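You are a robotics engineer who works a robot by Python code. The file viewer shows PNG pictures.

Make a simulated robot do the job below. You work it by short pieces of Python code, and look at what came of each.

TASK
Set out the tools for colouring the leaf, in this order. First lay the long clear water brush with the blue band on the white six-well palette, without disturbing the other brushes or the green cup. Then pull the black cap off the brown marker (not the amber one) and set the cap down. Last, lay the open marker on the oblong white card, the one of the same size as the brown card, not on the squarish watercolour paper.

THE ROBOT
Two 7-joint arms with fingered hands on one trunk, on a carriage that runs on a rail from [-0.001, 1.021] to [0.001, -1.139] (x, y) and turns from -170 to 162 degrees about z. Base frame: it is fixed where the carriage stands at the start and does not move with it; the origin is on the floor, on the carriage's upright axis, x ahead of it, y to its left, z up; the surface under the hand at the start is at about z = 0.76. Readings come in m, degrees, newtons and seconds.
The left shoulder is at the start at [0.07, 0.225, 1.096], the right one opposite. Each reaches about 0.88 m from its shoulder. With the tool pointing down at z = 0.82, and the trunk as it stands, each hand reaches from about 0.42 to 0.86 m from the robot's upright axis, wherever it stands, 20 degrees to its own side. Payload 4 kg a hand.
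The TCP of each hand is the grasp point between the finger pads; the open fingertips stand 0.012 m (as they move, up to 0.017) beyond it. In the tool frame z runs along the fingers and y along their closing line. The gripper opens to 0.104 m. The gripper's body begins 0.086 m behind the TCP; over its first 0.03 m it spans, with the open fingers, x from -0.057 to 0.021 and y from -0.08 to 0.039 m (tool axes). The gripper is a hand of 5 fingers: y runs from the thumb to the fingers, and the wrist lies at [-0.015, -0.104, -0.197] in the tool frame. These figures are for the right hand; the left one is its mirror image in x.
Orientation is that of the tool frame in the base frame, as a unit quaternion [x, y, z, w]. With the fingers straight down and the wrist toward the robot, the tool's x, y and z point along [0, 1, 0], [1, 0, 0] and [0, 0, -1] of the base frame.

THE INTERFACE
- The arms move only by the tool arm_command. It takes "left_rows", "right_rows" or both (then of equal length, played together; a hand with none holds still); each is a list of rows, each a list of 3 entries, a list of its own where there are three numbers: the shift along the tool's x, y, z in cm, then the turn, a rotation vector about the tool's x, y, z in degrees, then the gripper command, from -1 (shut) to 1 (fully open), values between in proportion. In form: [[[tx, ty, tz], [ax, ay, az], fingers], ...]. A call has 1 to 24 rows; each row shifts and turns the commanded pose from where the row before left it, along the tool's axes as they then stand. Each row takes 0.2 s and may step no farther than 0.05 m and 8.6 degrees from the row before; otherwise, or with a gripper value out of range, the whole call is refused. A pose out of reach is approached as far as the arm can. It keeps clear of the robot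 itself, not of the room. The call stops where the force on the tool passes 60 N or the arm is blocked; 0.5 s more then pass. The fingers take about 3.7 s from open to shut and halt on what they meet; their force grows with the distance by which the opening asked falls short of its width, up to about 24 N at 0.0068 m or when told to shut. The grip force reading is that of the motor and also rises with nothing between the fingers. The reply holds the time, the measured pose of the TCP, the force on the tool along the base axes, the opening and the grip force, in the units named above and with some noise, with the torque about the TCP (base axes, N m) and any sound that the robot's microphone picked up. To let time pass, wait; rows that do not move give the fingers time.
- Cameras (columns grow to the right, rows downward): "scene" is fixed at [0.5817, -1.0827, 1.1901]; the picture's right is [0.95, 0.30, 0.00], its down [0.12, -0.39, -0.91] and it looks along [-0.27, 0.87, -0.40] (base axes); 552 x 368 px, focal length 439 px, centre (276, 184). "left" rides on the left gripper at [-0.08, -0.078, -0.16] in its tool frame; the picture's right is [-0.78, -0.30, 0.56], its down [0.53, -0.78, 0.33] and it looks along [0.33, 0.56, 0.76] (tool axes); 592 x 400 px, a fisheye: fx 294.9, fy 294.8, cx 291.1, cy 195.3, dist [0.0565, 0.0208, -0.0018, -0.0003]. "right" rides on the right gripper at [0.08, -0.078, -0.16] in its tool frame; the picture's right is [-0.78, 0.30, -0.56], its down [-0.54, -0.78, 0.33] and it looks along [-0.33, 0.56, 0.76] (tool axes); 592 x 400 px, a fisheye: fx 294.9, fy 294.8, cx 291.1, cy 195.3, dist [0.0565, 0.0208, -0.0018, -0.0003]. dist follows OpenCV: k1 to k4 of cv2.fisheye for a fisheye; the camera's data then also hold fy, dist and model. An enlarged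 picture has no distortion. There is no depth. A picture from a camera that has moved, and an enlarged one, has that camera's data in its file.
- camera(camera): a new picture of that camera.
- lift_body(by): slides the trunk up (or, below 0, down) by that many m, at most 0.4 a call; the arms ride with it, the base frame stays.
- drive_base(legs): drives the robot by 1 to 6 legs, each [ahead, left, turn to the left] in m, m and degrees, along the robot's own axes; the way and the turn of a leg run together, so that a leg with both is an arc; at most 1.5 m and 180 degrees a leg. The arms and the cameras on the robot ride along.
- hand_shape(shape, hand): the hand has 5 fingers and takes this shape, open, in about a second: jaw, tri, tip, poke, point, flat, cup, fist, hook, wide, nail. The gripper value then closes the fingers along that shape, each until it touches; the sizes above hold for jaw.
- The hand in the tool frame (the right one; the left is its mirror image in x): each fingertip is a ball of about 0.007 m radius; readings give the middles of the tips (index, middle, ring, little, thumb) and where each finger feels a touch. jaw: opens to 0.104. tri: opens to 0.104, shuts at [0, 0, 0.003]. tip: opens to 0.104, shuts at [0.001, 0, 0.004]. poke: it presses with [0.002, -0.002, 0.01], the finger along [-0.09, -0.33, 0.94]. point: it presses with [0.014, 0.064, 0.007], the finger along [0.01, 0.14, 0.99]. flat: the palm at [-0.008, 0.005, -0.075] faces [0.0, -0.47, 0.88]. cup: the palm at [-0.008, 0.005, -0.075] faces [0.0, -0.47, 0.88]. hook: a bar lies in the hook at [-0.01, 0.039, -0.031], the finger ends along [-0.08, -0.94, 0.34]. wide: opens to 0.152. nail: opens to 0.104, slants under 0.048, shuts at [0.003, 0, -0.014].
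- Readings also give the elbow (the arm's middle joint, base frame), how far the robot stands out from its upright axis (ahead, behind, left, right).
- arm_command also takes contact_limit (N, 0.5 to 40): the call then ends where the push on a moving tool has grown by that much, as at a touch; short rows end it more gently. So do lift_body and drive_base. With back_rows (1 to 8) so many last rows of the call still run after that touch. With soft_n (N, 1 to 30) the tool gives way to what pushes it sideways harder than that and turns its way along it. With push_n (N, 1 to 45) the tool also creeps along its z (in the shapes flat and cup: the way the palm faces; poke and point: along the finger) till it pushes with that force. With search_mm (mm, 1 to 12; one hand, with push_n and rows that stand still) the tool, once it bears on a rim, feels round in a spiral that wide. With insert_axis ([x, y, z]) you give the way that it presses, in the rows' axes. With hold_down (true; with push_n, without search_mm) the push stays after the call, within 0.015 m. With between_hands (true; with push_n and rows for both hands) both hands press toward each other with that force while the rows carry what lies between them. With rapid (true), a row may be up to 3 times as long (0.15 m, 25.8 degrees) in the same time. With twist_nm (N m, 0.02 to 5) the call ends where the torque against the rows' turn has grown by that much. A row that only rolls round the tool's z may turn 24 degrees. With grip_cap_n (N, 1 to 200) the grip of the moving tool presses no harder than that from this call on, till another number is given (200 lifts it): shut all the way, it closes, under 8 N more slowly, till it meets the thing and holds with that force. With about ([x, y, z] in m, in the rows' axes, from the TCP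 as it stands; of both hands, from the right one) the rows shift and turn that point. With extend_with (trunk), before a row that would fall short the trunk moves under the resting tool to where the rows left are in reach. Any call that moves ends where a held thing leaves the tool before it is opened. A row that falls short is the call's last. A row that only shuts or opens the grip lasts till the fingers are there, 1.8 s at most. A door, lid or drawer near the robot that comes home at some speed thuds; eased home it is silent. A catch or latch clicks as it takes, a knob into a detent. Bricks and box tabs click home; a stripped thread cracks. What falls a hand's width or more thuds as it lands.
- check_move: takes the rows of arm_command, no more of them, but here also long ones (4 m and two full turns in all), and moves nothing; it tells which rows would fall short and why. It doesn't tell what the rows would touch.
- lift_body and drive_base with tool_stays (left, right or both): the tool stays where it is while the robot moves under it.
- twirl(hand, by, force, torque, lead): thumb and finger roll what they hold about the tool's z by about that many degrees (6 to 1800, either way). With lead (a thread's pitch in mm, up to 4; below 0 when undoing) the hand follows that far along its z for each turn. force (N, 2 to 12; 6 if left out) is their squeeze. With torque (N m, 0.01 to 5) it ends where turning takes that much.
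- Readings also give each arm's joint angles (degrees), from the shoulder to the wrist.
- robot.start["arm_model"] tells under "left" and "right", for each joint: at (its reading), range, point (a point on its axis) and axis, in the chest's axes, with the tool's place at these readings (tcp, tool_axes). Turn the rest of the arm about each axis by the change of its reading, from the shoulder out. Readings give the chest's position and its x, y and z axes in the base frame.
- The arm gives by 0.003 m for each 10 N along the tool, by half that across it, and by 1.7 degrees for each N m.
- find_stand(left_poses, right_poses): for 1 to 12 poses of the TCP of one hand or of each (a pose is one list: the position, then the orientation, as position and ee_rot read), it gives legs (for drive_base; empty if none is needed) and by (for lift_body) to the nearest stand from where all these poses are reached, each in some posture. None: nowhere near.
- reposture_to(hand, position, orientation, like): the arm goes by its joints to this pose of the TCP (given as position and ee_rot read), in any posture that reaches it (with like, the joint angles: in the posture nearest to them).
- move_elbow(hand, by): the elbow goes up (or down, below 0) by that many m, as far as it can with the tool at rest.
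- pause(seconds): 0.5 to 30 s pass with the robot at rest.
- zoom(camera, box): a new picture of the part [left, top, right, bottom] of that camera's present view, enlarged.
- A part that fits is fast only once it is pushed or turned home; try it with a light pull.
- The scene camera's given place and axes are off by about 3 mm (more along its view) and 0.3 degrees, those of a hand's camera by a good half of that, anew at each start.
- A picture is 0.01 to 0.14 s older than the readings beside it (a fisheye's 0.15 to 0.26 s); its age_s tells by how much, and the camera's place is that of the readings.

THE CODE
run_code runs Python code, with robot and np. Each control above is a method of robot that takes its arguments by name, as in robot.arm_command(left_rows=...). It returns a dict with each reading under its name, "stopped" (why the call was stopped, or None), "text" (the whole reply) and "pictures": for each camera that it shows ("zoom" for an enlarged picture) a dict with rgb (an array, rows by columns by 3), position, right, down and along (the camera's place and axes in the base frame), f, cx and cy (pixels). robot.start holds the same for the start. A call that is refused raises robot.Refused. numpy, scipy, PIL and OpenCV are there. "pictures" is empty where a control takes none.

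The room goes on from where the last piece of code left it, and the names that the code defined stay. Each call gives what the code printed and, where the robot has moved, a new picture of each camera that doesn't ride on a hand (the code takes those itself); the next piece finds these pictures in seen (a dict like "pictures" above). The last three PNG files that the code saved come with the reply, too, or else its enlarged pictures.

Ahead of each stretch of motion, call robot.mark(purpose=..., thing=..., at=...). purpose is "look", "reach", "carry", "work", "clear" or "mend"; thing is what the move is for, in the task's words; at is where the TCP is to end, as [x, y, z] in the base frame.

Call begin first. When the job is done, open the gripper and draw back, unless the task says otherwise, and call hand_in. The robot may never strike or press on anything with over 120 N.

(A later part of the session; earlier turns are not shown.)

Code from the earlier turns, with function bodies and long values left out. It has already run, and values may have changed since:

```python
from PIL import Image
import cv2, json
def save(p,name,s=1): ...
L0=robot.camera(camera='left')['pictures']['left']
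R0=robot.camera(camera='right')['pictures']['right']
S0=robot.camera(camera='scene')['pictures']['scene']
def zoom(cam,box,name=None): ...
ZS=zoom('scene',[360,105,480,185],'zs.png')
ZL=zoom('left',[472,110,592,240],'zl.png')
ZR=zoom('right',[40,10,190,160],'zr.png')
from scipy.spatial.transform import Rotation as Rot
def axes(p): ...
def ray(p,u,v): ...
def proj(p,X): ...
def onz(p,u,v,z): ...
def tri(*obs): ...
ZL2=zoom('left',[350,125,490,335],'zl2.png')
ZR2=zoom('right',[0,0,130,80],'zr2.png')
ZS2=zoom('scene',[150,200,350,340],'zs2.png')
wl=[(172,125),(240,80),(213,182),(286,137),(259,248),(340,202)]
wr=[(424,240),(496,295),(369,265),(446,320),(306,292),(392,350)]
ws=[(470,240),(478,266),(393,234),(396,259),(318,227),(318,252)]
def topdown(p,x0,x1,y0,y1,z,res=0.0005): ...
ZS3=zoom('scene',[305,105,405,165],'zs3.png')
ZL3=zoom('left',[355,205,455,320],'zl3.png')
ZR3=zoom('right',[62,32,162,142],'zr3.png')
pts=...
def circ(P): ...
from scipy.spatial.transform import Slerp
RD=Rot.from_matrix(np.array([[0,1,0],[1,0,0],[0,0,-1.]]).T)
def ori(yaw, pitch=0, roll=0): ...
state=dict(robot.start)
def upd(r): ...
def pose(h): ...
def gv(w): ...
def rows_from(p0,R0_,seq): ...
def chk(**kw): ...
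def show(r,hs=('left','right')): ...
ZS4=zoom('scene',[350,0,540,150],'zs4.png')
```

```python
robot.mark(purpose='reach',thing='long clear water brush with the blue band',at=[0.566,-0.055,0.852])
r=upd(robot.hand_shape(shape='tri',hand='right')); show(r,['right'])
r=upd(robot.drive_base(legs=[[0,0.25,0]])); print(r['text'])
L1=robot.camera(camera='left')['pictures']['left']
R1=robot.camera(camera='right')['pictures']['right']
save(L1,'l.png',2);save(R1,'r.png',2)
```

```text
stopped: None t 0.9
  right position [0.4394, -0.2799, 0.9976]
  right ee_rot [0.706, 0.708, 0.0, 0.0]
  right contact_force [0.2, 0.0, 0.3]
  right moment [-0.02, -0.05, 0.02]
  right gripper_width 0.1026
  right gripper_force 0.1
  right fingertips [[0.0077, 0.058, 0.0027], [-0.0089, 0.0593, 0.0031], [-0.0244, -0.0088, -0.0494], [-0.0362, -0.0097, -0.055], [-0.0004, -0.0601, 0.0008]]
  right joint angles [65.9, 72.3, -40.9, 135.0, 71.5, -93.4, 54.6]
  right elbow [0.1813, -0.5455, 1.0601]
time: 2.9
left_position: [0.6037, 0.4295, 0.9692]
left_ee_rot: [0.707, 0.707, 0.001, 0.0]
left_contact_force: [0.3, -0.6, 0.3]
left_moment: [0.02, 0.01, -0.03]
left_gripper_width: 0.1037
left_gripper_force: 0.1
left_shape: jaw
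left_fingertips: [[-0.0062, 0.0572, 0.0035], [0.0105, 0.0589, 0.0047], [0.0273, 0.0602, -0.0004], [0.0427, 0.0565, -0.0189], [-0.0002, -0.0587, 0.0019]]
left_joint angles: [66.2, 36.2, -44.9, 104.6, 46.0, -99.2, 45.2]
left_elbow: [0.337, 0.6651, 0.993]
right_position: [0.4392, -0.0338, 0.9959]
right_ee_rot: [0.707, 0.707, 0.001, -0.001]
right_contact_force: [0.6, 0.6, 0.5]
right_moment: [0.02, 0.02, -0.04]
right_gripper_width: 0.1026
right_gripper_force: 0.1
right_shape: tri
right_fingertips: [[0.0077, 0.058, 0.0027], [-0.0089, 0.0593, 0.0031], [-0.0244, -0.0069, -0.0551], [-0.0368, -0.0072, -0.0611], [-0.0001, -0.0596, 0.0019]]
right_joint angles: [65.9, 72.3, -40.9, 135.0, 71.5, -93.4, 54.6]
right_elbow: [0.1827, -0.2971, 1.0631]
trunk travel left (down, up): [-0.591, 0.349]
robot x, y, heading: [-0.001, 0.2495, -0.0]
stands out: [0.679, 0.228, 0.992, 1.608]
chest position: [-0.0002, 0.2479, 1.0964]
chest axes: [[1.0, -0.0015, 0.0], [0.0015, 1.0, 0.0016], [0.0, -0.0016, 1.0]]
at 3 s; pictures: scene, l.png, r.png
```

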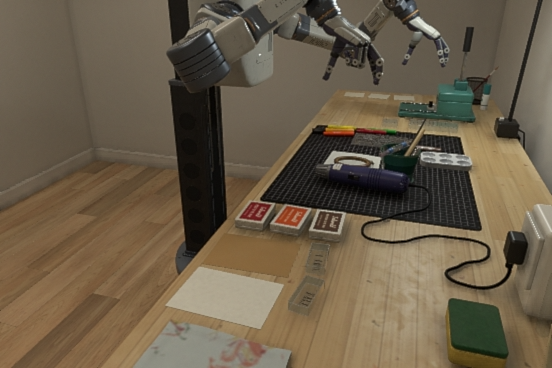

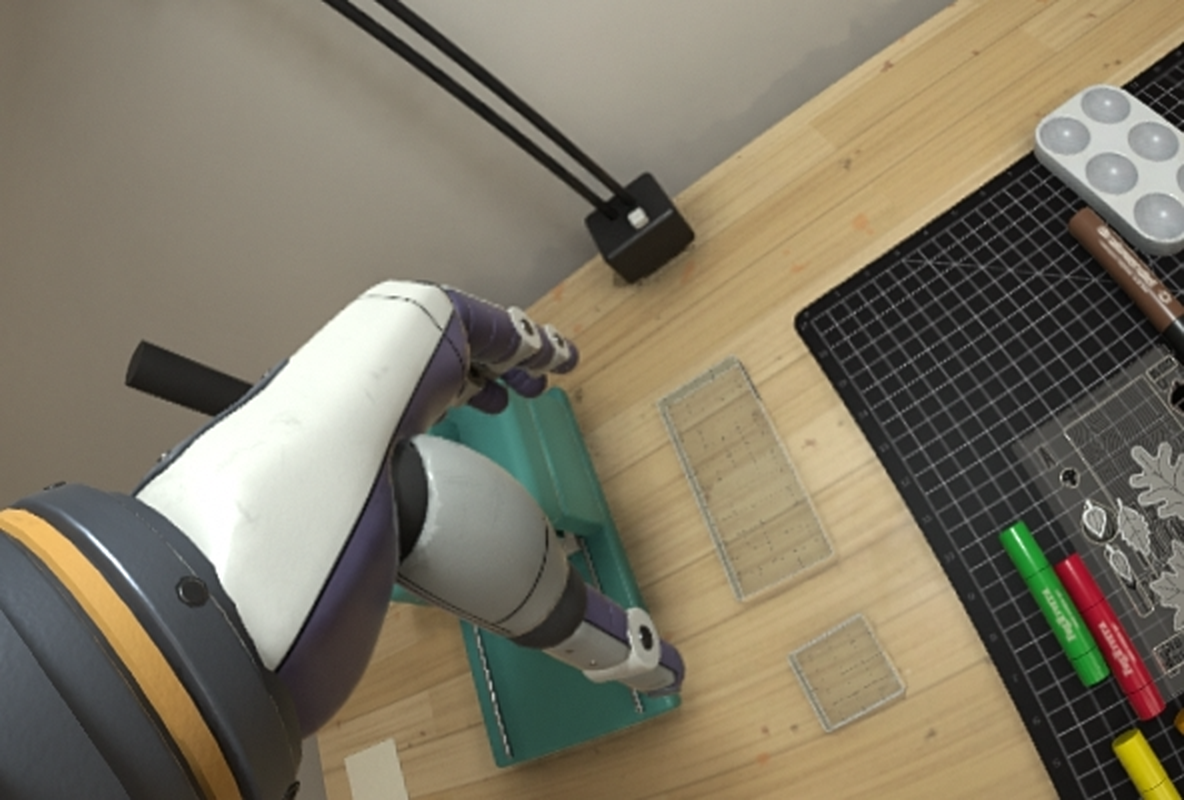

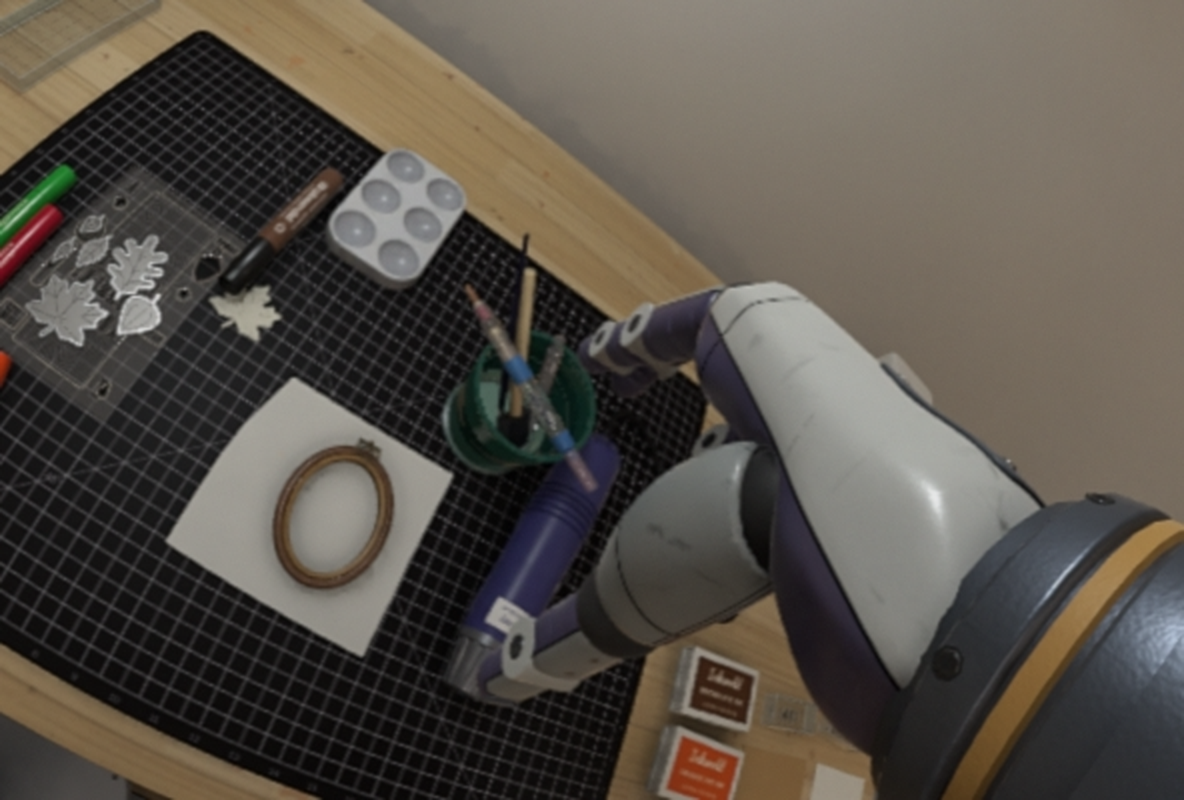

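```python
ZR4=zoom('right',[195,110,335,250],'a.png')
ZR5=zoom('right',[95,65,245,195],'b.png')
ZL4=zoom('left',[492,35,592,185],'c.png')
```

```text
at 3 s; pictures: a.png, b.png, c.png
```

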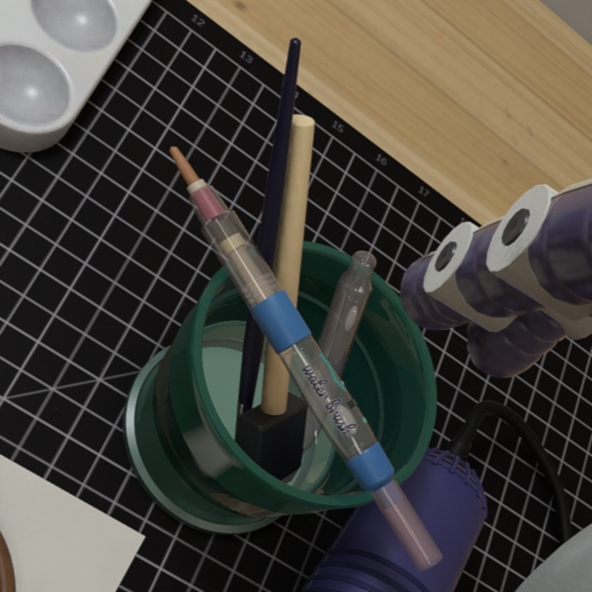

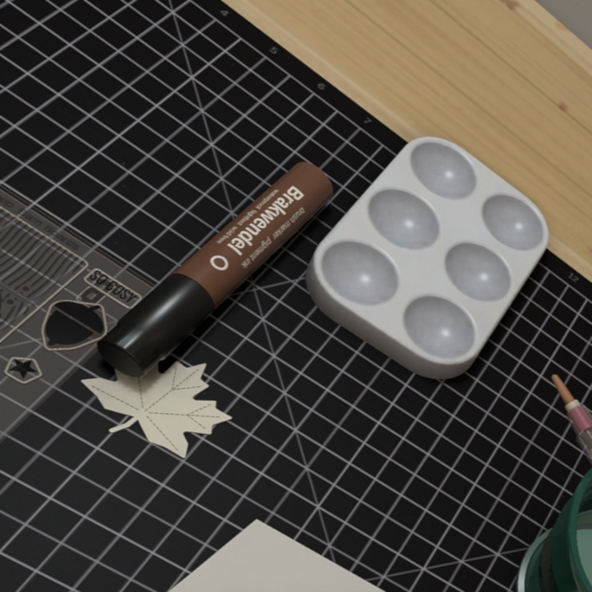

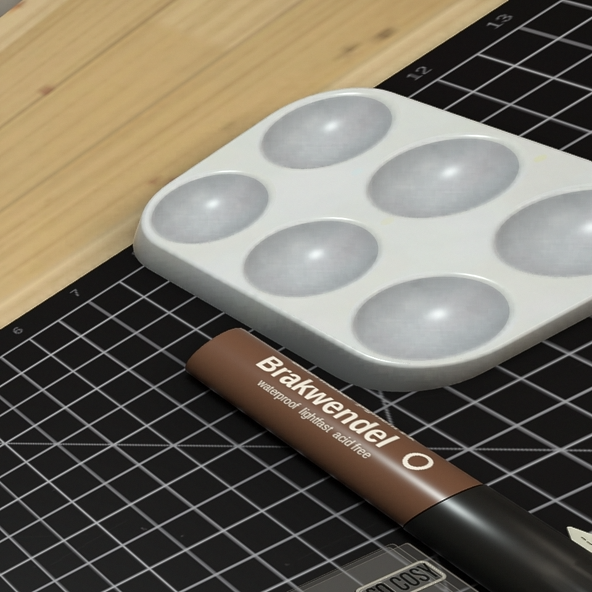

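```python
from scipy.optimize import least_squares
for p in (L0,L1,ZL,ZL2,ZL3,ZL4): p['cam']='L'
for p in (R0,R1,ZR,ZR2,ZR3,ZR4,ZR5): p['cam']='R'
for p in (S0,ZS,ZS2,ZS3,ZS4): p['cam']='S'
OBS={
'btip':[(ZL,123,326),(ZR3,123,63),(ZR4,173,149)],
'bend':[(ZR3,429,544),(ZR4,429,562),(ZS,96,230)],
'navy':[(ZL,137,184),(ZR,242,51),(ZS,305,60),(ZR4,295,42)],
'wood':[(ZL,204,190),(ZR,288,144),(ZS,293,111),(ZR4,302,121)],
'clear':[(ZL,397,156),(ZR,387,283),(ZS,271,192),(ZR4,363,260)],
'blue1':[(ZL,464,294),(ZR3,250,259),(ZR4,280,321),(ZS,203,182)],
'blue2':[(ZR3,357,428),(ZR4,370,467),(ZS,141,210)],
'pc1':[(ZL,571,515),(ZR3,178,554),(ZR4,144,538)],
'pc2':[(ZL2,507,482),(ZR2,146,457),(ZR5,257,519)],
'leaf1':[(ZL2,406,498),(ZR2,66,395),(ZR5,184,457)],
'leaf2':[(ZL2,373,434),(ZR2,137,377),(ZR5,232,418)],
'O':[(ZL3,265,286),(ZR2,126,241),(ZR5,219,263),(ZL4,417,461)],
}
w5=[(443,169),(513,221),(404,219),(478,271),(360,271),(439,326)]
w4=[(210,206),(326,131),(311,256),(443,176),(432,316),None]
for i in range(6): OBS['w%d'%i]=[(ZL2,*wl[i]),(ZR2,*wr[i]),(ZS,*ws[i]),(ZR5,*w5[i])]+([(ZL4,*w4[i])] if w4[i] else [])
CAL={c:np.zeros(6) for c in 'LRS'}
def cor(p,cal=None):
    c=(cal or CAL)[p['cam']];A=axes(p);q=dict(p)
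    q['position']=np.array(p['position'])+A@c[:3];B=A@Rot.from_rotvec(c[3:]).as_matrix()
    q['right'],q['down'],q['along']=B.T;return q
def bundle():
    names=list(OBS);X0=np.array([tri(*OBS[n])[0] for n in names])
    def f(v):
        cal={c:v[6*i:6*i+6] for i,c in enumerate('LRS')};X=v[18:].reshape(-1,3);res=[]
        for n,x in zip(names,X):
            for p,u,w in OBS[n]:
                o,d=ray(cor(p,cal),u,w);res+=list(np.cross(d,x-o)/0.0005)
        for c in 'LRS':
            k=1 if c=='S' else .55
            res+=list(cal[c][:3]/(0.003*k))+list(cal[c][3:]/np.radians(.3*k))
        return np.array(res)
    s=least_squares(f,np.r_[np.zeros(18),X0.ravel()],x_scale=0.001)
    for i,c in enumerate('LRS'): CAL[c]=s.x[6*i:6*i+6];print(c,CAL[c][:3],np.degrees(CAL[c][3:]))
    P={}
    for n in names:
        P[n],e=tri(*[(cor(p),u,w) for p,u,w in OBS[n]]);print(n,P[n],e)
    return P
P=bundle()
d=P['btip']-P['bend'];print(np.linalg.norm(d),np.degrees(np.arctan2(d[1],d[0])),(P['btip']+P['bend'])/2)
c=cor(ZR4)
print('barrel w',np.linalg.norm(np.cross(ray(c,300,387)[1],ray(c,331,368)[1]))*np.linalg.norm(P['blue1']-c['position']))
print('band w',np.linalg.norm(np.cross(ray(c,262,330)[1],ray(c,297,310)[1]))*np.linalg.norm(P['blue1']-c['position']))
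```

```text
L [ 0.0031  0.0001 -0.0037] [-0.0451  0.1157  0.2092]
R [-0.0024 -0.0034  0.002 ] [ 0.1184  0.3755 -0.3907]
S [ 0.0003 -0.0028  0.0006] [-0.0815 -0.2014  0.0917]
btip [0.6044 0.0175 0.8499] [0.0006, 0.0003, 0.0008]
bend [ 0.5284 -0.1188  0.8485] [0.0004, 0.0005, 0.0009]
navy [0.6177 0.0096 0.9071] [0.0003, 0.0002, 0.0003, 0.0006]
wood [ 0.6154 -0.008   0.8844] [0.0008, 0.0002, 0.0004, 0.0003]
clear [ 0.6089 -0.0546  0.8552] [0.0001, 0.001, 0.0008, 0.0002]
blue1 [ 0.5728 -0.039   0.8513] [0.0013, 0.0004, 0.0009, 0.0018]
blue2 [ 0.5466 -0.0866  0.8497] [0.0006, 0.0007, 0.0003]
pc1 [ 0.5202 -0.0513  0.7695] [0.0008, 0.0008, 0.0006]
pc2 [0.5194 0.0793 0.7683] [0.0005, 0.0002, 0.0005]
leaf1 [0.5261 0.1139 0.7689] [0.0001, 0.0003, 0.0003]
leaf2 [0.5519 0.1105 0.7684] [0.0005, 0.0001, 0.0005]
O [0.6    0.1491 0.7873] [0.0006, 0.0003, 0.0006, 0.0005]
w0 [0.7245 0.1092 0.7831] [0.0008, 0.0005, 0.0003, 0.0006, 0.0005]
w1 [0.7259 0.068  0.7821] [0.0008, 0.0002, 0.0005, 0.0006, 0.0002]
w2 [0.6829 0.108  0.7824] [0.0006, 0.0004, 0.0001, 0.0005, 0.0007]
w3 [0.6837 0.0673 0.7822] [0.0003, 0.0002, 0.0006, 0.0003, 0.0004]
w4 [0.6413 0.1073 0.7824] [0.0005, 0.0006, 0.0003, 0.0004, 0.0004]
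w5 [0.6419 0.0662 0.782 ] [0.0002, 0.0007, 0.0006, 0.0007]
0.15609167509375135 60.8820182280928 [ 0.5664 -0.0506  0.8492]
barrel w 0.011545773830444181
band w 0.012754232232724332
at 3 s; pictures: none, as the robot has not moved
```

```python
from math import comb
CMD={}
def cur(h): return CMD.get(h) or pose(h)
def bez(ctrl,t):
    n=len(ctrl)-1;return sum(comb(n,i)*(1-t)**(n-i)*t**i*np.array(c,float) for i,c in enumerate(ctrl))
def ease(t,k=0.6): return (1-k)*t+k*(0.5-0.5*np.cos(np.pi*t))
def curve(p0,Ra,ctrl,Rb,n,g,rs=(0,1),k=0.6):
    sl=Slerp([0,1],Rot.concatenate([Ra,Rb]));out=[]
    for i in range(1,n+1):
        t=i/n;tr=np.clip((t-rs[0])/(rs[1]-rs[0]),0,1)
        out.append((bez([p0]+list(ctrl),ease(t,k)),sl(float(np.clip(ease(tr,0.4),0,1))),g(t) if callable(g) else g))
    return out
def go(seqs,check=True,**kw):
    a={h+'_rows':rows_from(*cur(h),s) for h,s in seqs.items()}
    if check:
        t=robot.check_move(**a)['text']
        if 'every row is in reach' not in t: raise RuntimeError(t)
    r=upd(robot.arm_command(**a,**kw))
    for h,s in seqs.items():
        p,R=pose(h);e=p-s[-1][0];ea=np.degrees((R.inv()*s[-1][1]).magnitude())
        print(h,'err mm',e*1000,'deg',round(ea,2))
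        if r['stopped'] or np.linalg.norm(e)>0.003: CMD.pop(h,None)
        else: CMD[h]=(np.array(s[-1][0],float),s[-1][1])
    show(r,list(seqs));return r
def tips(h):
    p,R=pose(h);return p+R.apply(np.array(state[h+'_fingertips']))
def pic(cam,name=None,s=2):
    p=robot.camera(camera=cam)['pictures'][cam];p['cam']=cam[0].upper()
    if name: save(p,name,s)
    return p
def zoom(cam,box,name=None):
    p=robot.zoom(camera=cam,box=[int(b) for b in box])['pictures']['zoom'];p['cam']=cam[0].upper()
    if name: save(p,name)
    return p
G=np.array([0.566,-0.052,0.854])
robot.mark(purpose='reach',thing='long clear water brush with the blue band',at=list(G))
p0,Ra=cur('right')
r=go({'right':curve(p0,Ra,[[0.53,-0.045,0.99],[0.566,-0.052,0.95],[0.566,-0.052,0.895]],ori(-29.3),14,gv(0.03),rs=(0,0.8))})
R2=pic('right','r.png')
ZR6=zoom('right',[180,130,400,350],'a.png')
ZS5=zoom('scene',[350,95,470,175],'b.png')
print(tips('right'))
```

```text
right err mm [-0.4  1.6  0. ] deg 0.22
stopped: None t 6.0
  right position [0.5656, -0.0504, 0.895]
  right ee_rot [0.864, 0.504, -0.001, 0.0]
  right contact_force [0.4, 1.0, 0.0]
  right moment [0.0, 0.02, 0.01]
  right gripper_width 0.0296
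  right gripper_force 0.1
  right fingertips [[0.0081, 0.0214, 0.004], [-0.0086, 0.0222, 0.0033], [-0.0244, -0.0069, -0.0551], [-0.0352, -0.008, -0.0617], [0.0006, -0.0225, 0.0024]]
  right joint angles [61.8, 54.1, -55.3, 112.9, 42.0, -98.2, 73.4]
  right elbow [0.2636, -0.2425, 1.0041]
 * right joints allow a turn about the tool's z of [120.0, -230.0]
[[ 0.5882 -0.0539  0.891 ]
 [ 0.5807 -0.0688  0.8917]
 [ 0.5477 -0.0682  0.9501]
 [ 0.5414 -0.077   0.9568]
 [ 0.5463 -0.0388  0.8926]]
at 6 s; pictures: scene, r.png, a.png, b.png
```

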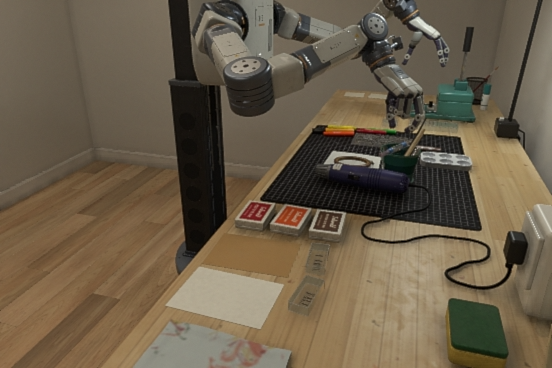

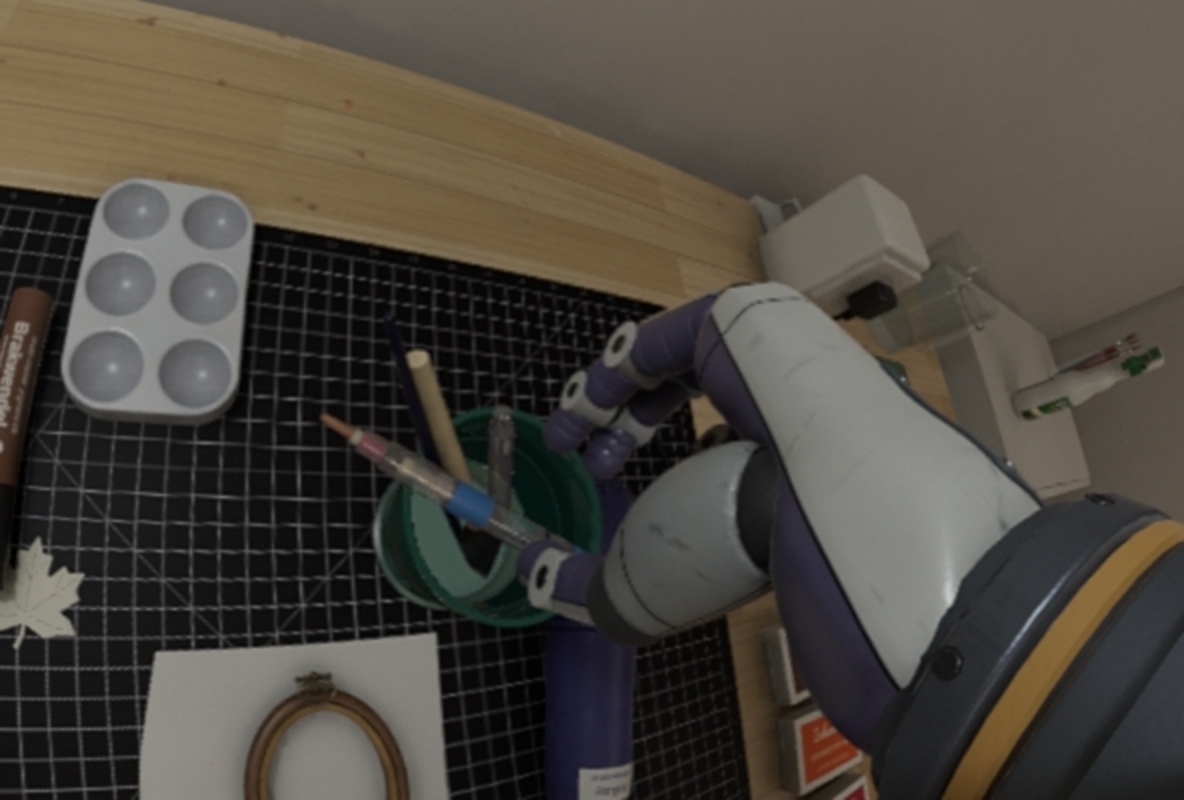

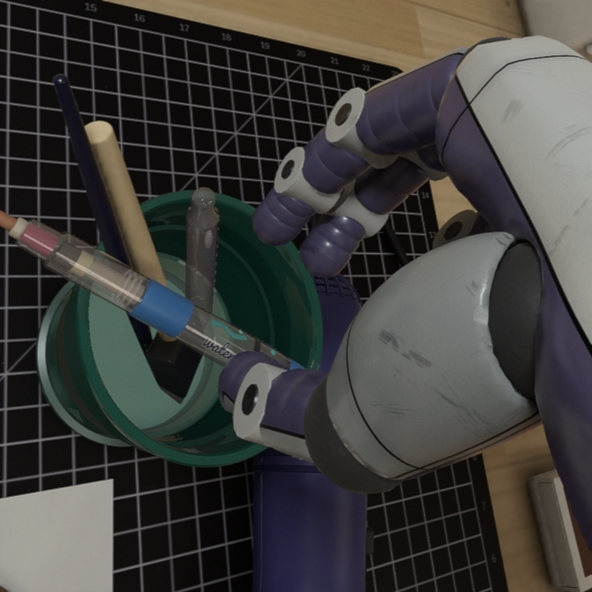

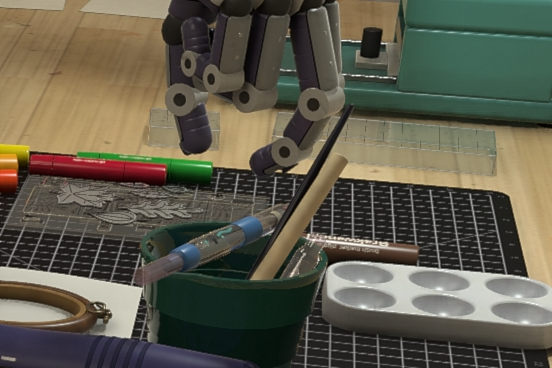

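```python
T=tips('right')
print('raw',proj(ZR6,T[[0,1,4]]),'cal',proj(cor(ZR6),T[[0,1,4]]))
print('raw',proj(ZS5,T[[0,1,4]]),'cal',proj(cor(ZS5),T[[0,1,4]]))
ZR7=zoom('right',[150,140,320,310])
ZR8=zoom('right',[0,80,230,340],'b.png')
ZS6=zoom('scene',[365,108,457,170])
def over(p,pts,name,s=1,rad=0.007,raw=True):
    im=np.array(Image.fromarray(p['rgb']).resize((int(p['rgb'].shape[1]*s),int(p['rgb'].shape[0]*s)),Image.LANCZOS))
    for q,col in ([(p,(255,0,0))] if raw else [])+[(cor(p),(0,255,0))]:
        for X,uv in zip(pts,proj(q,pts)):
            dep=np.dot(np.array(X)-q['position'],q['along'])
            cv2.circle(im,(int(round(uv[0]*s)),int(round(uv[1]*s))),max(2,int(rad*q['f']/dep*s)),col,1,cv2.LINE_AA)
    Image.fromarray(im).save(name)
over(ZR7,T[[0,1,4]],'a.png',2);over(ZS6,T[[0,1,4]],'c.png',2)
```

```text
raw [[275.2999 219.1998]
 [320.9899 244.8379]
 [248.1916 369.7926]] cal [[278.3282 232.8768]
 [324.072  258.7254]
 [250.864  386.7298]]
raw [[277.386  164.266 ]
 [261.0183 169.9511]
 [194.3257 145.8813]] cal [[284.6081 165.4371]
 [268.1962 171.2269]
 [201.2993 147.0633]]
at 6 s; pictures: b.png, a.png, c.png
```

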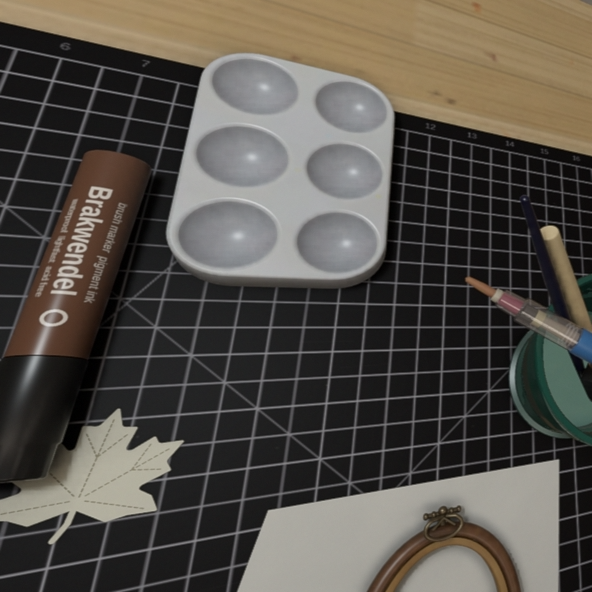

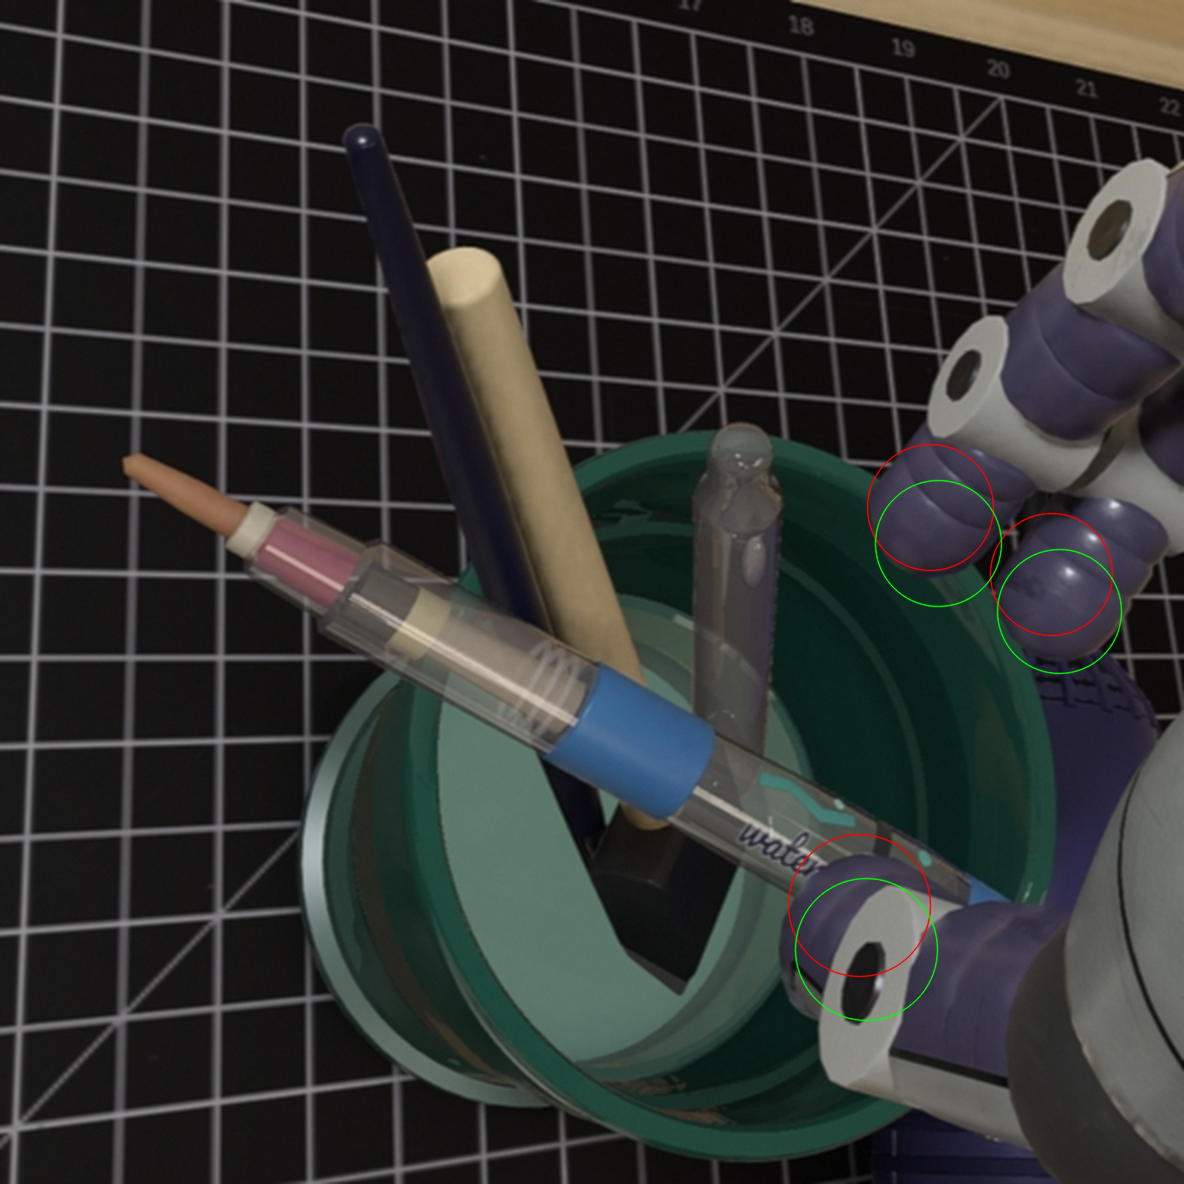

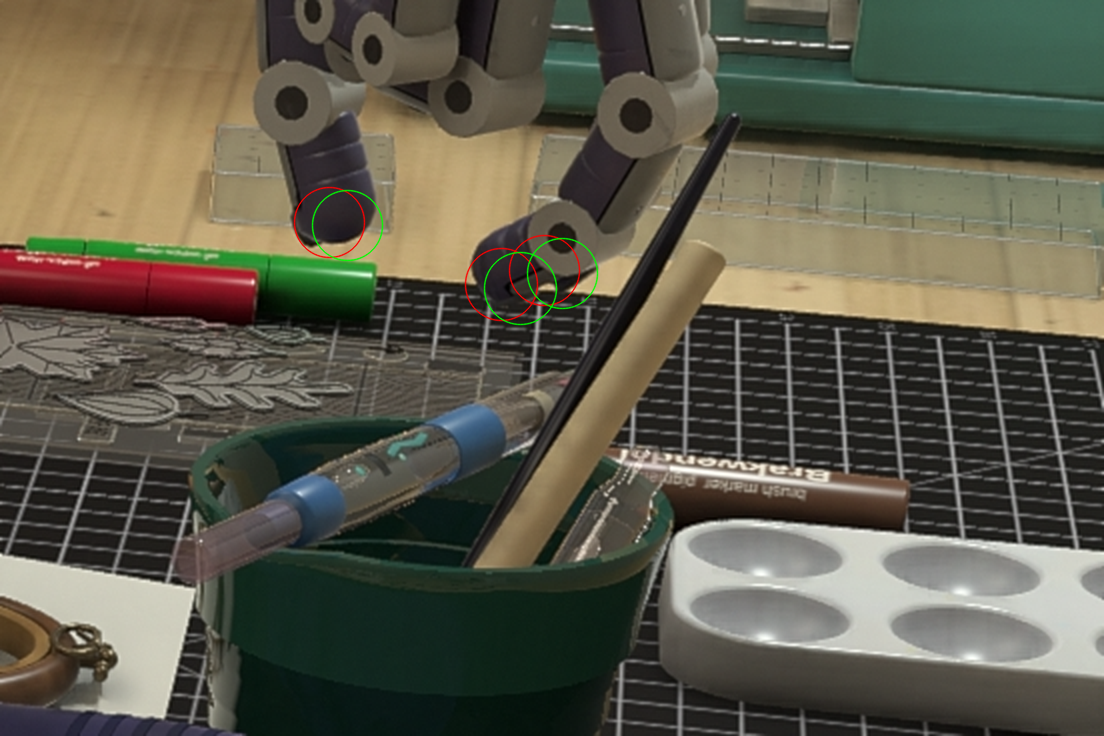

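```python
for i,ps in enumerate([(L0,ZL,ZL2,ZL3,R0,ZR,ZR2,ZR3),(L1,ZL4,R1,ZR4,ZR5),(R2,ZR6,ZR7,ZR8)]):
    for p in ps: p['view']=i
OBS['btip'].append((ZR7,63,231));OBS['navy'].append((ZR7,181,70));OBS['wood'].append((ZR7,233,138));OBS['clear'].append((ZR7,370,226));OBS['blue1'].append((ZR7,319,371))
OBS['pc1'].append((ZR6,112,480));OBS['pc2'].append((ZR8,268,510));OBS['leaf1'].append((ZR8,158,511));OBS['leaf2'].append((ZR8,184,440));OBS['O'].append((ZR8,54,318))
for i,a in enumerate([(254,85),(351,105),(242,155),(344,170),(228,231),(337,241)]): OBS['w%d'%i].append((ZR8,*a))
KNOWN=[(ZR7,467.5,257.5,T[0],2),(ZR7,530,299,T[1],2),(ZR7,425,467,T[4],2),(ZS6,166.5,105,T[4],2),(ZS6,253.5,135,T[1],2)]
VO={}
def cor(p,cal=None,vo=None):
    c=(cal or CAL)[p['cam']];A=axes(p);q=dict(p)
    w=(VO if vo is None else vo).get(p.get('view'),np.zeros(6))
    q['position']=np.array(p['position'])+A@c[:3]+w[:3];B=Rot.from_rotvec(w[3:]).as_matrix()@A@Rot.from_rotvec(c[3:]).as_matrix()
    q['right'],q['down'],q['along']=B.T;return q
def bundle(nv):
    names=list(OBS);X0=np.array([tri(*OBS[n])[0] for n in names]);m=18+6*nv
    def f(v):
        cal={c:v[6*i:6*i+6] for i,c in enumerate('LRS')};vo={i:v[18+6*i:24+6*i] for i in range(nv)};X=v[m:].reshape(-1,3);res=[];cc={}
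        def C(p):
            if id(p) not in cc: cc[id(p)]=cor(p,cal,vo)
            return cc[id(p)]
        for n,x in zip(names,X):
            for p,u,w in OBS[n]:
                o,d=ray(C(p),u,w);res+=list(np.cross(d,x-o)/0.0005)
        for p,u,w,x,vi in KNOWN:
            o,d=ray(C(p),u,w);res+=list(np.cross(d,x+vo[vi][:3]-o)/0.001)
        for c in 'LRS':
            k=1 if c=='S' else .55
            res+=list(cal[c][:3]/(0.003*k))+list(cal[c][3:]/np.radians(.3*k))
        for i in vo: res+=list(vo[i][:3]/0.001)+list(vo[i][3:]/np.radians(.1))
        return np.array(res)
    s=least_squares(f,np.r_[np.zeros(m),X0.ravel()],x_scale=0.001,max_nfev=8)
    for i,c in enumerate('LRS'): CAL[c]=s.x[6*i:6*i+6];print(c,CAL[c][:3],np.degrees(CAL[c][3:]))
    for i in range(nv): VO[i]=s.x[18+6*i:24+6*i];print(i,VO[i][:3],np.degrees(VO[i][3:]))
    P={}
    for n in names:
        P[n],e=tri(*[(cor(p),u,w) for p,u,w in OBS[n]]);print(n,P[n],e)
    return P
P=bundle(3)
p,R=pose('right')
for n in ('btip','blue1','blue2','bend','clear','wood','navy'): print(n,R.inv().apply(P[n]-p-VO[2][:3]))
def onplane(pc,u,v,pt,nrm):
    o,d=ray(pc,u,v);return o+d*np.dot(np.array(pt)-o,nrm)/np.dot(d,nrm)
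ex=R.apply([1,0,0])
for nm,uv,x in (('idx DIP',(481,187),0.016),('idx PIP',(555,115),0.018),('thumb IP',(431,491),0.009)):
    print(nm,R.inv().apply(onplane(cor(ZR7),*uv,p+ex*x,ex)-p))
for nm,uv,x in (('mid DIP',(281,119),-0.016),('mid PIP',(318,58),-0.017),('th IP',(146,51),-0.008),('ring PIP',(229,48),-0.034)):
    print(nm,R.inv().apply(onplane(cor(ZS6),*uv,p+ex*x,ex)-p))
rim=np.array([onz(cor(ZR7),u/2,v/2,0.842) for u,v in [(720,431),(900,490),(1020,640),(1055,820),(880,1130),(750,1160),(560,1090),(440,920),(409,720)]]);print(circ(rim))
```

```text
L [ 0.0013  0.0007 -0.0035] [-0.0868  0.0054  0.2776]
R [-0.001  -0.0032  0.0014] [-0.0083  0.1691 -0.2793]
S [-0.0009 -0.0007 -0.0009] [-0.1044 -0.1262  0.1857]
0 [ 0.0002 -0.0008 -0.0015] [-0.044  -0.0038  0.1186]
1 [ 0.0003  0.0019 -0.    ] [-0.0113  0.0548 -0.0558]
2 [-0.0004 -0.001   0.0014] [ 0.0189  0.0024 -0.0689]
btip [0.6056 0.0185 0.8467] [0.0005, 0.0002, 0.0008, 0.0002]
bend [ 0.529  -0.1191  0.8456] [0.0004, 0.0003, 0.0005]
navy [0.6191 0.0103 0.9042] [0.0004, 0.0003, 0.0002, 0.0006, 0.0003]
wood [ 0.6169 -0.0073  0.8814] [0.0007, 0.0003, 0.0005, 0.0004, 0.0001]
clear [ 0.6102 -0.0543  0.852 ] [0.0003, 0.001, 0.0007, 0.0003, 0.0004]
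blue1 [ 0.5737 -0.0386  0.8483] [0.001, 0.0003, 0.0009, 0.0021, 0.0005]
blue2 [ 0.5473 -0.0866  0.8467] [0.0005, 0.0009, 0.0005]
pc1 [ 0.5206 -0.0508  0.7653] [0.0005, 0.0008, 0.0007, 0.0002]
pc2 [0.5198 0.0811 0.7647] [0.0003, 0.0001, 0.0002, 0.0001]
leaf1 [0.5265 0.1157 0.7656] [0.0001, 0.0004, 0.0005, 0.0005]
leaf2 [0.5526 0.1124 0.7648] [0.0004, 0.0002, 0.0002, 0.0004]
O [0.6009 0.1512 0.7839] [0.0006, 0.0004, 0.0001, 0.0004, 0.0007]
w0 [0.7265 0.1111 0.7793] [0.0005, 0.0005, 0.0003, 0.0003, 0.0005, 0.0004]
w1 [0.7279 0.0695 0.7783] [0.0005, 0.0003, 0.0004, 0.0004, 0.0002, 0.0002]
w2 [0.6847 0.1099 0.7787] [0.0006, 0.0005, 0.0001, 0.0003, 0.0006, 0.0002]
w3 [0.6854 0.0689 0.7784] [0.0003, 0.0003, 0.0006, 0.0003, 0.0003, 0.0003]
w4 [0.6429 0.1092 0.7787] [0.0006, 0.0009, 0.0002, 0.0005, 0.0001, 0.0009]
w5 [0.6435 0.0679 0.7782] [0.0003, 0.0008, 0.0007, 0.0005, 0.0005]
btip [0.0809 0.0008 0.0496]
blue1 [0.0154 0.0012 0.0481]
blue2 [-0.0393  0.0018  0.0498]
bend [-0.0767  0.0019  0.051 ]
clear [0.0198 0.0406 0.0443]
wood [0.0638 0.0233 0.0149]
navy [ 0.0803  0.0166 -0.008 ]
idx DIP [ 0.016   0.0329 -0.0097]
idx PIP [ 0.018   0.0386 -0.0356]
thumb IP [ 0.009  -0.0329 -0.0212]
mid DIP [-0.016   0.0351 -0.0081]
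mid PIP [-0.017   0.0475 -0.0345]
th IP [-0.008  -0.0314 -0.0199]
ring PIP [-0.034   0.0202 -0.0361]
(array([ 0.5703, -0.0595]), np.float64(0.04629653753742214))
at 6 s; pictures: none, as the robot has not moved
```

```python
p0,Ra=cur('right')
G=p0+Ra.apply([-0.012,0.0015,0.0467])
robot.mark(purpose='reach',thing='long clear water brush with the blue band',at=[float(v) for v in G])
r=go({'right':curve(p0,Ra,[G+[0,0,0.03],G+[0,0,0.015],G],ori(-29.1),8,gv(0.024))},contact_limit=3)
ZR9=zoom('right',[150,130,350,330]);ZS7=zoom('scene',[365,115,457,177])
T=tips('right');print(T)
over(ZR9,T[[0,1,4]],'a.png',2,raw=False);over(ZS7,T[[0,1,4]],'c.png',2,raw=False)
```

```text
right err mm [ 0.7645  0.8989 -0.5   ] deg 0.4
stopped: None t 8.6
  right position [0.5622, -0.0623, 0.8478]
  right ee_rot [0.864, 0.504, -0.001, 0.0]
  right contact_force [0.6, 0.2, 0.8]
  right moment [0.0, -0.02, 0.0]
  right gripper_width 0.0247
  right gripper_force 0.1
  right fingertips [[0.009, 0.0189, 0.0041], [-0.0088, 0.0193, 0.0044], [-0.0244, -0.0069, -0.0551], [-0.0372, -0.0078, -0.0609], [-0.0013, -0.0201, 0.0034]]
  right joint angles [55.9, 56.3, -56.5, 112.7, 38.3, -92.0, 74.7]
  right elbow [0.2438, -0.2502, 0.9926]
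 * right joints allow a turn about the tool's z of [100.0, -230.0]
[[ 0.5831 -0.0638  0.8437]
 [ 0.5747 -0.0795  0.8434]
 [ 0.5443 -0.0801  0.9029]
 [ 0.5372 -0.0908  0.9088]
 [ 0.5441 -0.0535  0.8444]]
at 9 s; pictures: scene, a.png, c.png
```

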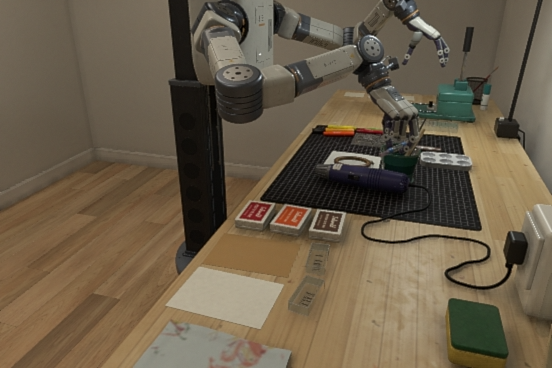

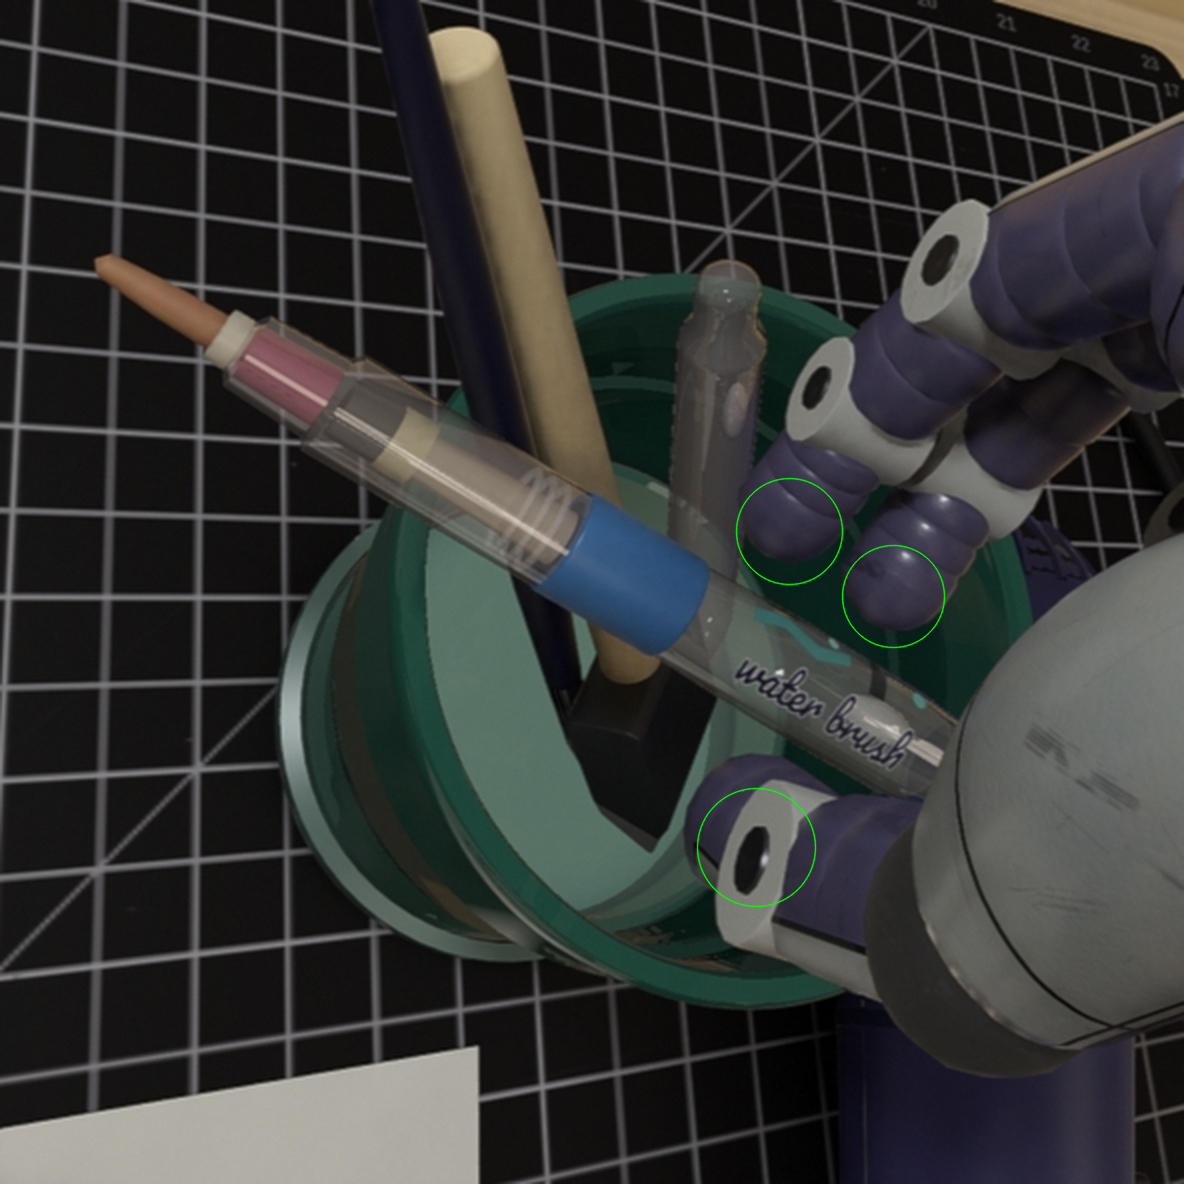

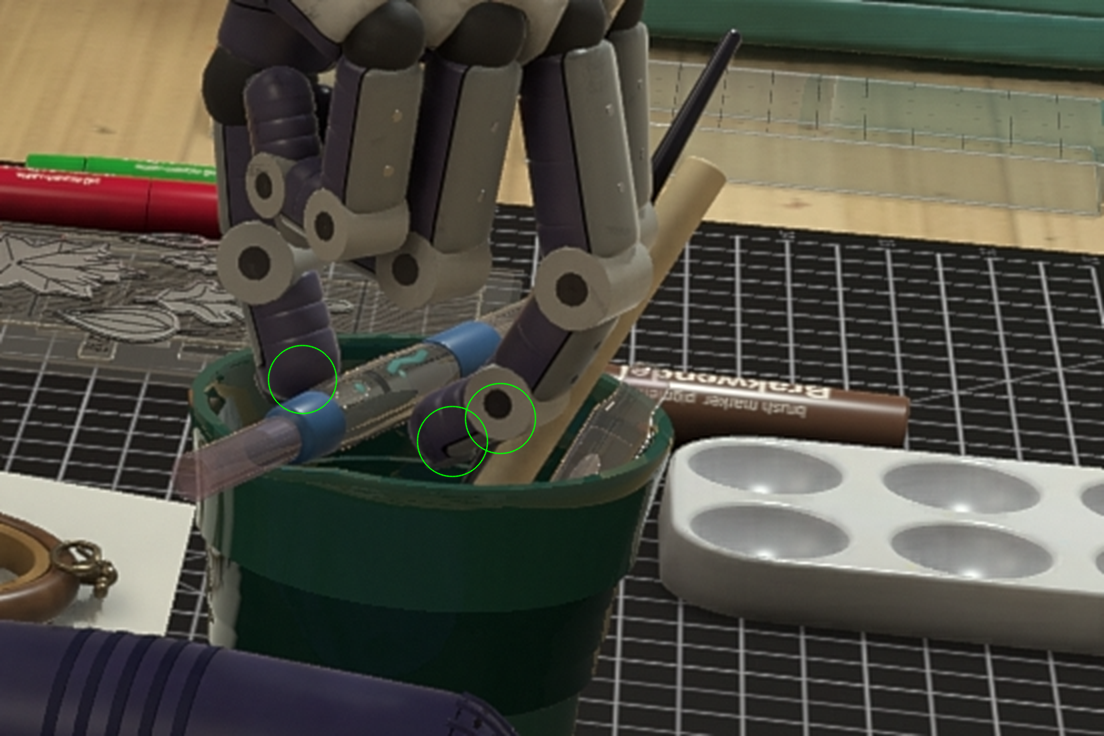

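```python
p0,Ra=cur('right')
r=go({'right':[(p0,Ra,-1)]},check=False,grip_cap_n=7)
print(r['text'])
ZR10=zoom('right',[150,130,350,330]);ZS8=zoom('scene',[365,115,457,177])
T=tips('right');print(T)
save(ZR10,'a.png',2);save(ZS8,'c.png',2)
```

```text
right err mm [ 0.7645  1.1989 -0.3   ] deg 0.4
stopped: None t 10.3
  right position [0.5622, -0.062, 0.848]
  right ee_rot [0.864, 0.504, -0.001, 0.0]
  right contact_force [-0.3, 0.7, 0.0]
  right moment [0.03, 0.01, 0.02]
  right gripper_width 0.0086
  right gripper_force 7.4
  right fingertips [[0.008, 0.0118, 0.0049], [-0.0081, 0.01, 0.0045], [-0.0254, -0.0077, -0.0605], [-0.0359, -0.0075, -0.0675], [0.0, -0.0129, 0.0027]]
  right joint angles [56.0, 56.3, -56.5, 112.8, 38.4, -92.1, 74.7]
  right elbow [0.244, -0.2478, 0.993]
 * left_mean force [0.01, 0.07, -0.09]
 * right_mean force [-0.03, 0.04, 0.16]
 * right_touch [[0.0082, 0.0057, 0.003], [-0.0077, 0.0048, 0.0039], None, None, [0.0006, -0.0074, 0.0029]]
 * right joints allow a turn about the tool's z of [100.0, -230.0]
time: 10.3
left_position: [0.6043, 0.4332, 0.969]
left_ee_rot: [0.707, 0.707, 0.001, 0.0]
left_contact_force: [0.1, 0.6, -0.3]
left_mean force: [0.01, 0.07, -0.09]
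left_moment: [-0.03, 0.03, -0.02]
left_gripper_width: 0.1037
left_gripper_force: 0.0
left_shape: jaw
left_fingertips: [[-0.0062, 0.0572, 0.0035], [0.0105, 0.0589, 0.0047], [0.0273, 0.0602, -0.0004], [0.0427, 0.0565, -0.0189], [-0.0002, -0.0587, 0.0019]]
left_joint angles: [66.1, 36.2, -44.9, 104.6, 45.9, -99.2, 45.2]
left_elbow: [0.337, 0.6651, 0.993]
right_position: [0.5622, -0.062, 0.848]
right_ee_rot: [0.864, 0.504, -0.001, 0.0]
right_contact_force: [-0.3, 0.7, 0.0]
right_mean force: [-0.03, 0.04, 0.16]
right_moment: [0.03, 0.01, 0.02]
right_gripper_width: 0.0086
right_gripper_force: 7.4
right_shape: tri
right_fingertips: [[0.008, 0.0118, 0.0049], [-0.0081, 0.01, 0.0045], [-0.0254, -0.0077, -0.0605], [-0.0359, -0.0075, -0.0675], [0.0, -0.0129, 0.0027]]
right_touch: [[0.0082, 0.0057, 0.003], [-0.0077, 0.0048, 0.0039], -, -, [0.0006, -0.0074, 0.0029]]
right_joint angles: [56.0, 56.3, -56.5, 112.8, 38.4, -92.1, 74.7]
right_elbow: [0.244, -0.2478, 0.993]
right joints allow a turn about the tool's z of: [100.0, -230.0]
trunk travel left (down, up): [-0.591, 0.349]
robot x, y, heading: [-0.001, 0.2494, -0.0]
stands out: [0.68, 0.228, 0.992, 1.608]
chest position: [-0.0001, 0.2483, 1.0967]
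chest axes: [[1.0, -0.0015, 0.0], [0.0015, 1.0, 0.0], [0.0, 0.0, 1.0]]
[[ 0.5764 -0.0608  0.8431]
 [ 0.5669 -0.074   0.8435]
 [ 0.5431 -0.0803  0.9086]
 [ 0.5381 -0.0895  0.9156]
 [ 0.551  -0.0557  0.8453]]
at 10 s; pictures: scene, a.png, c.png
```

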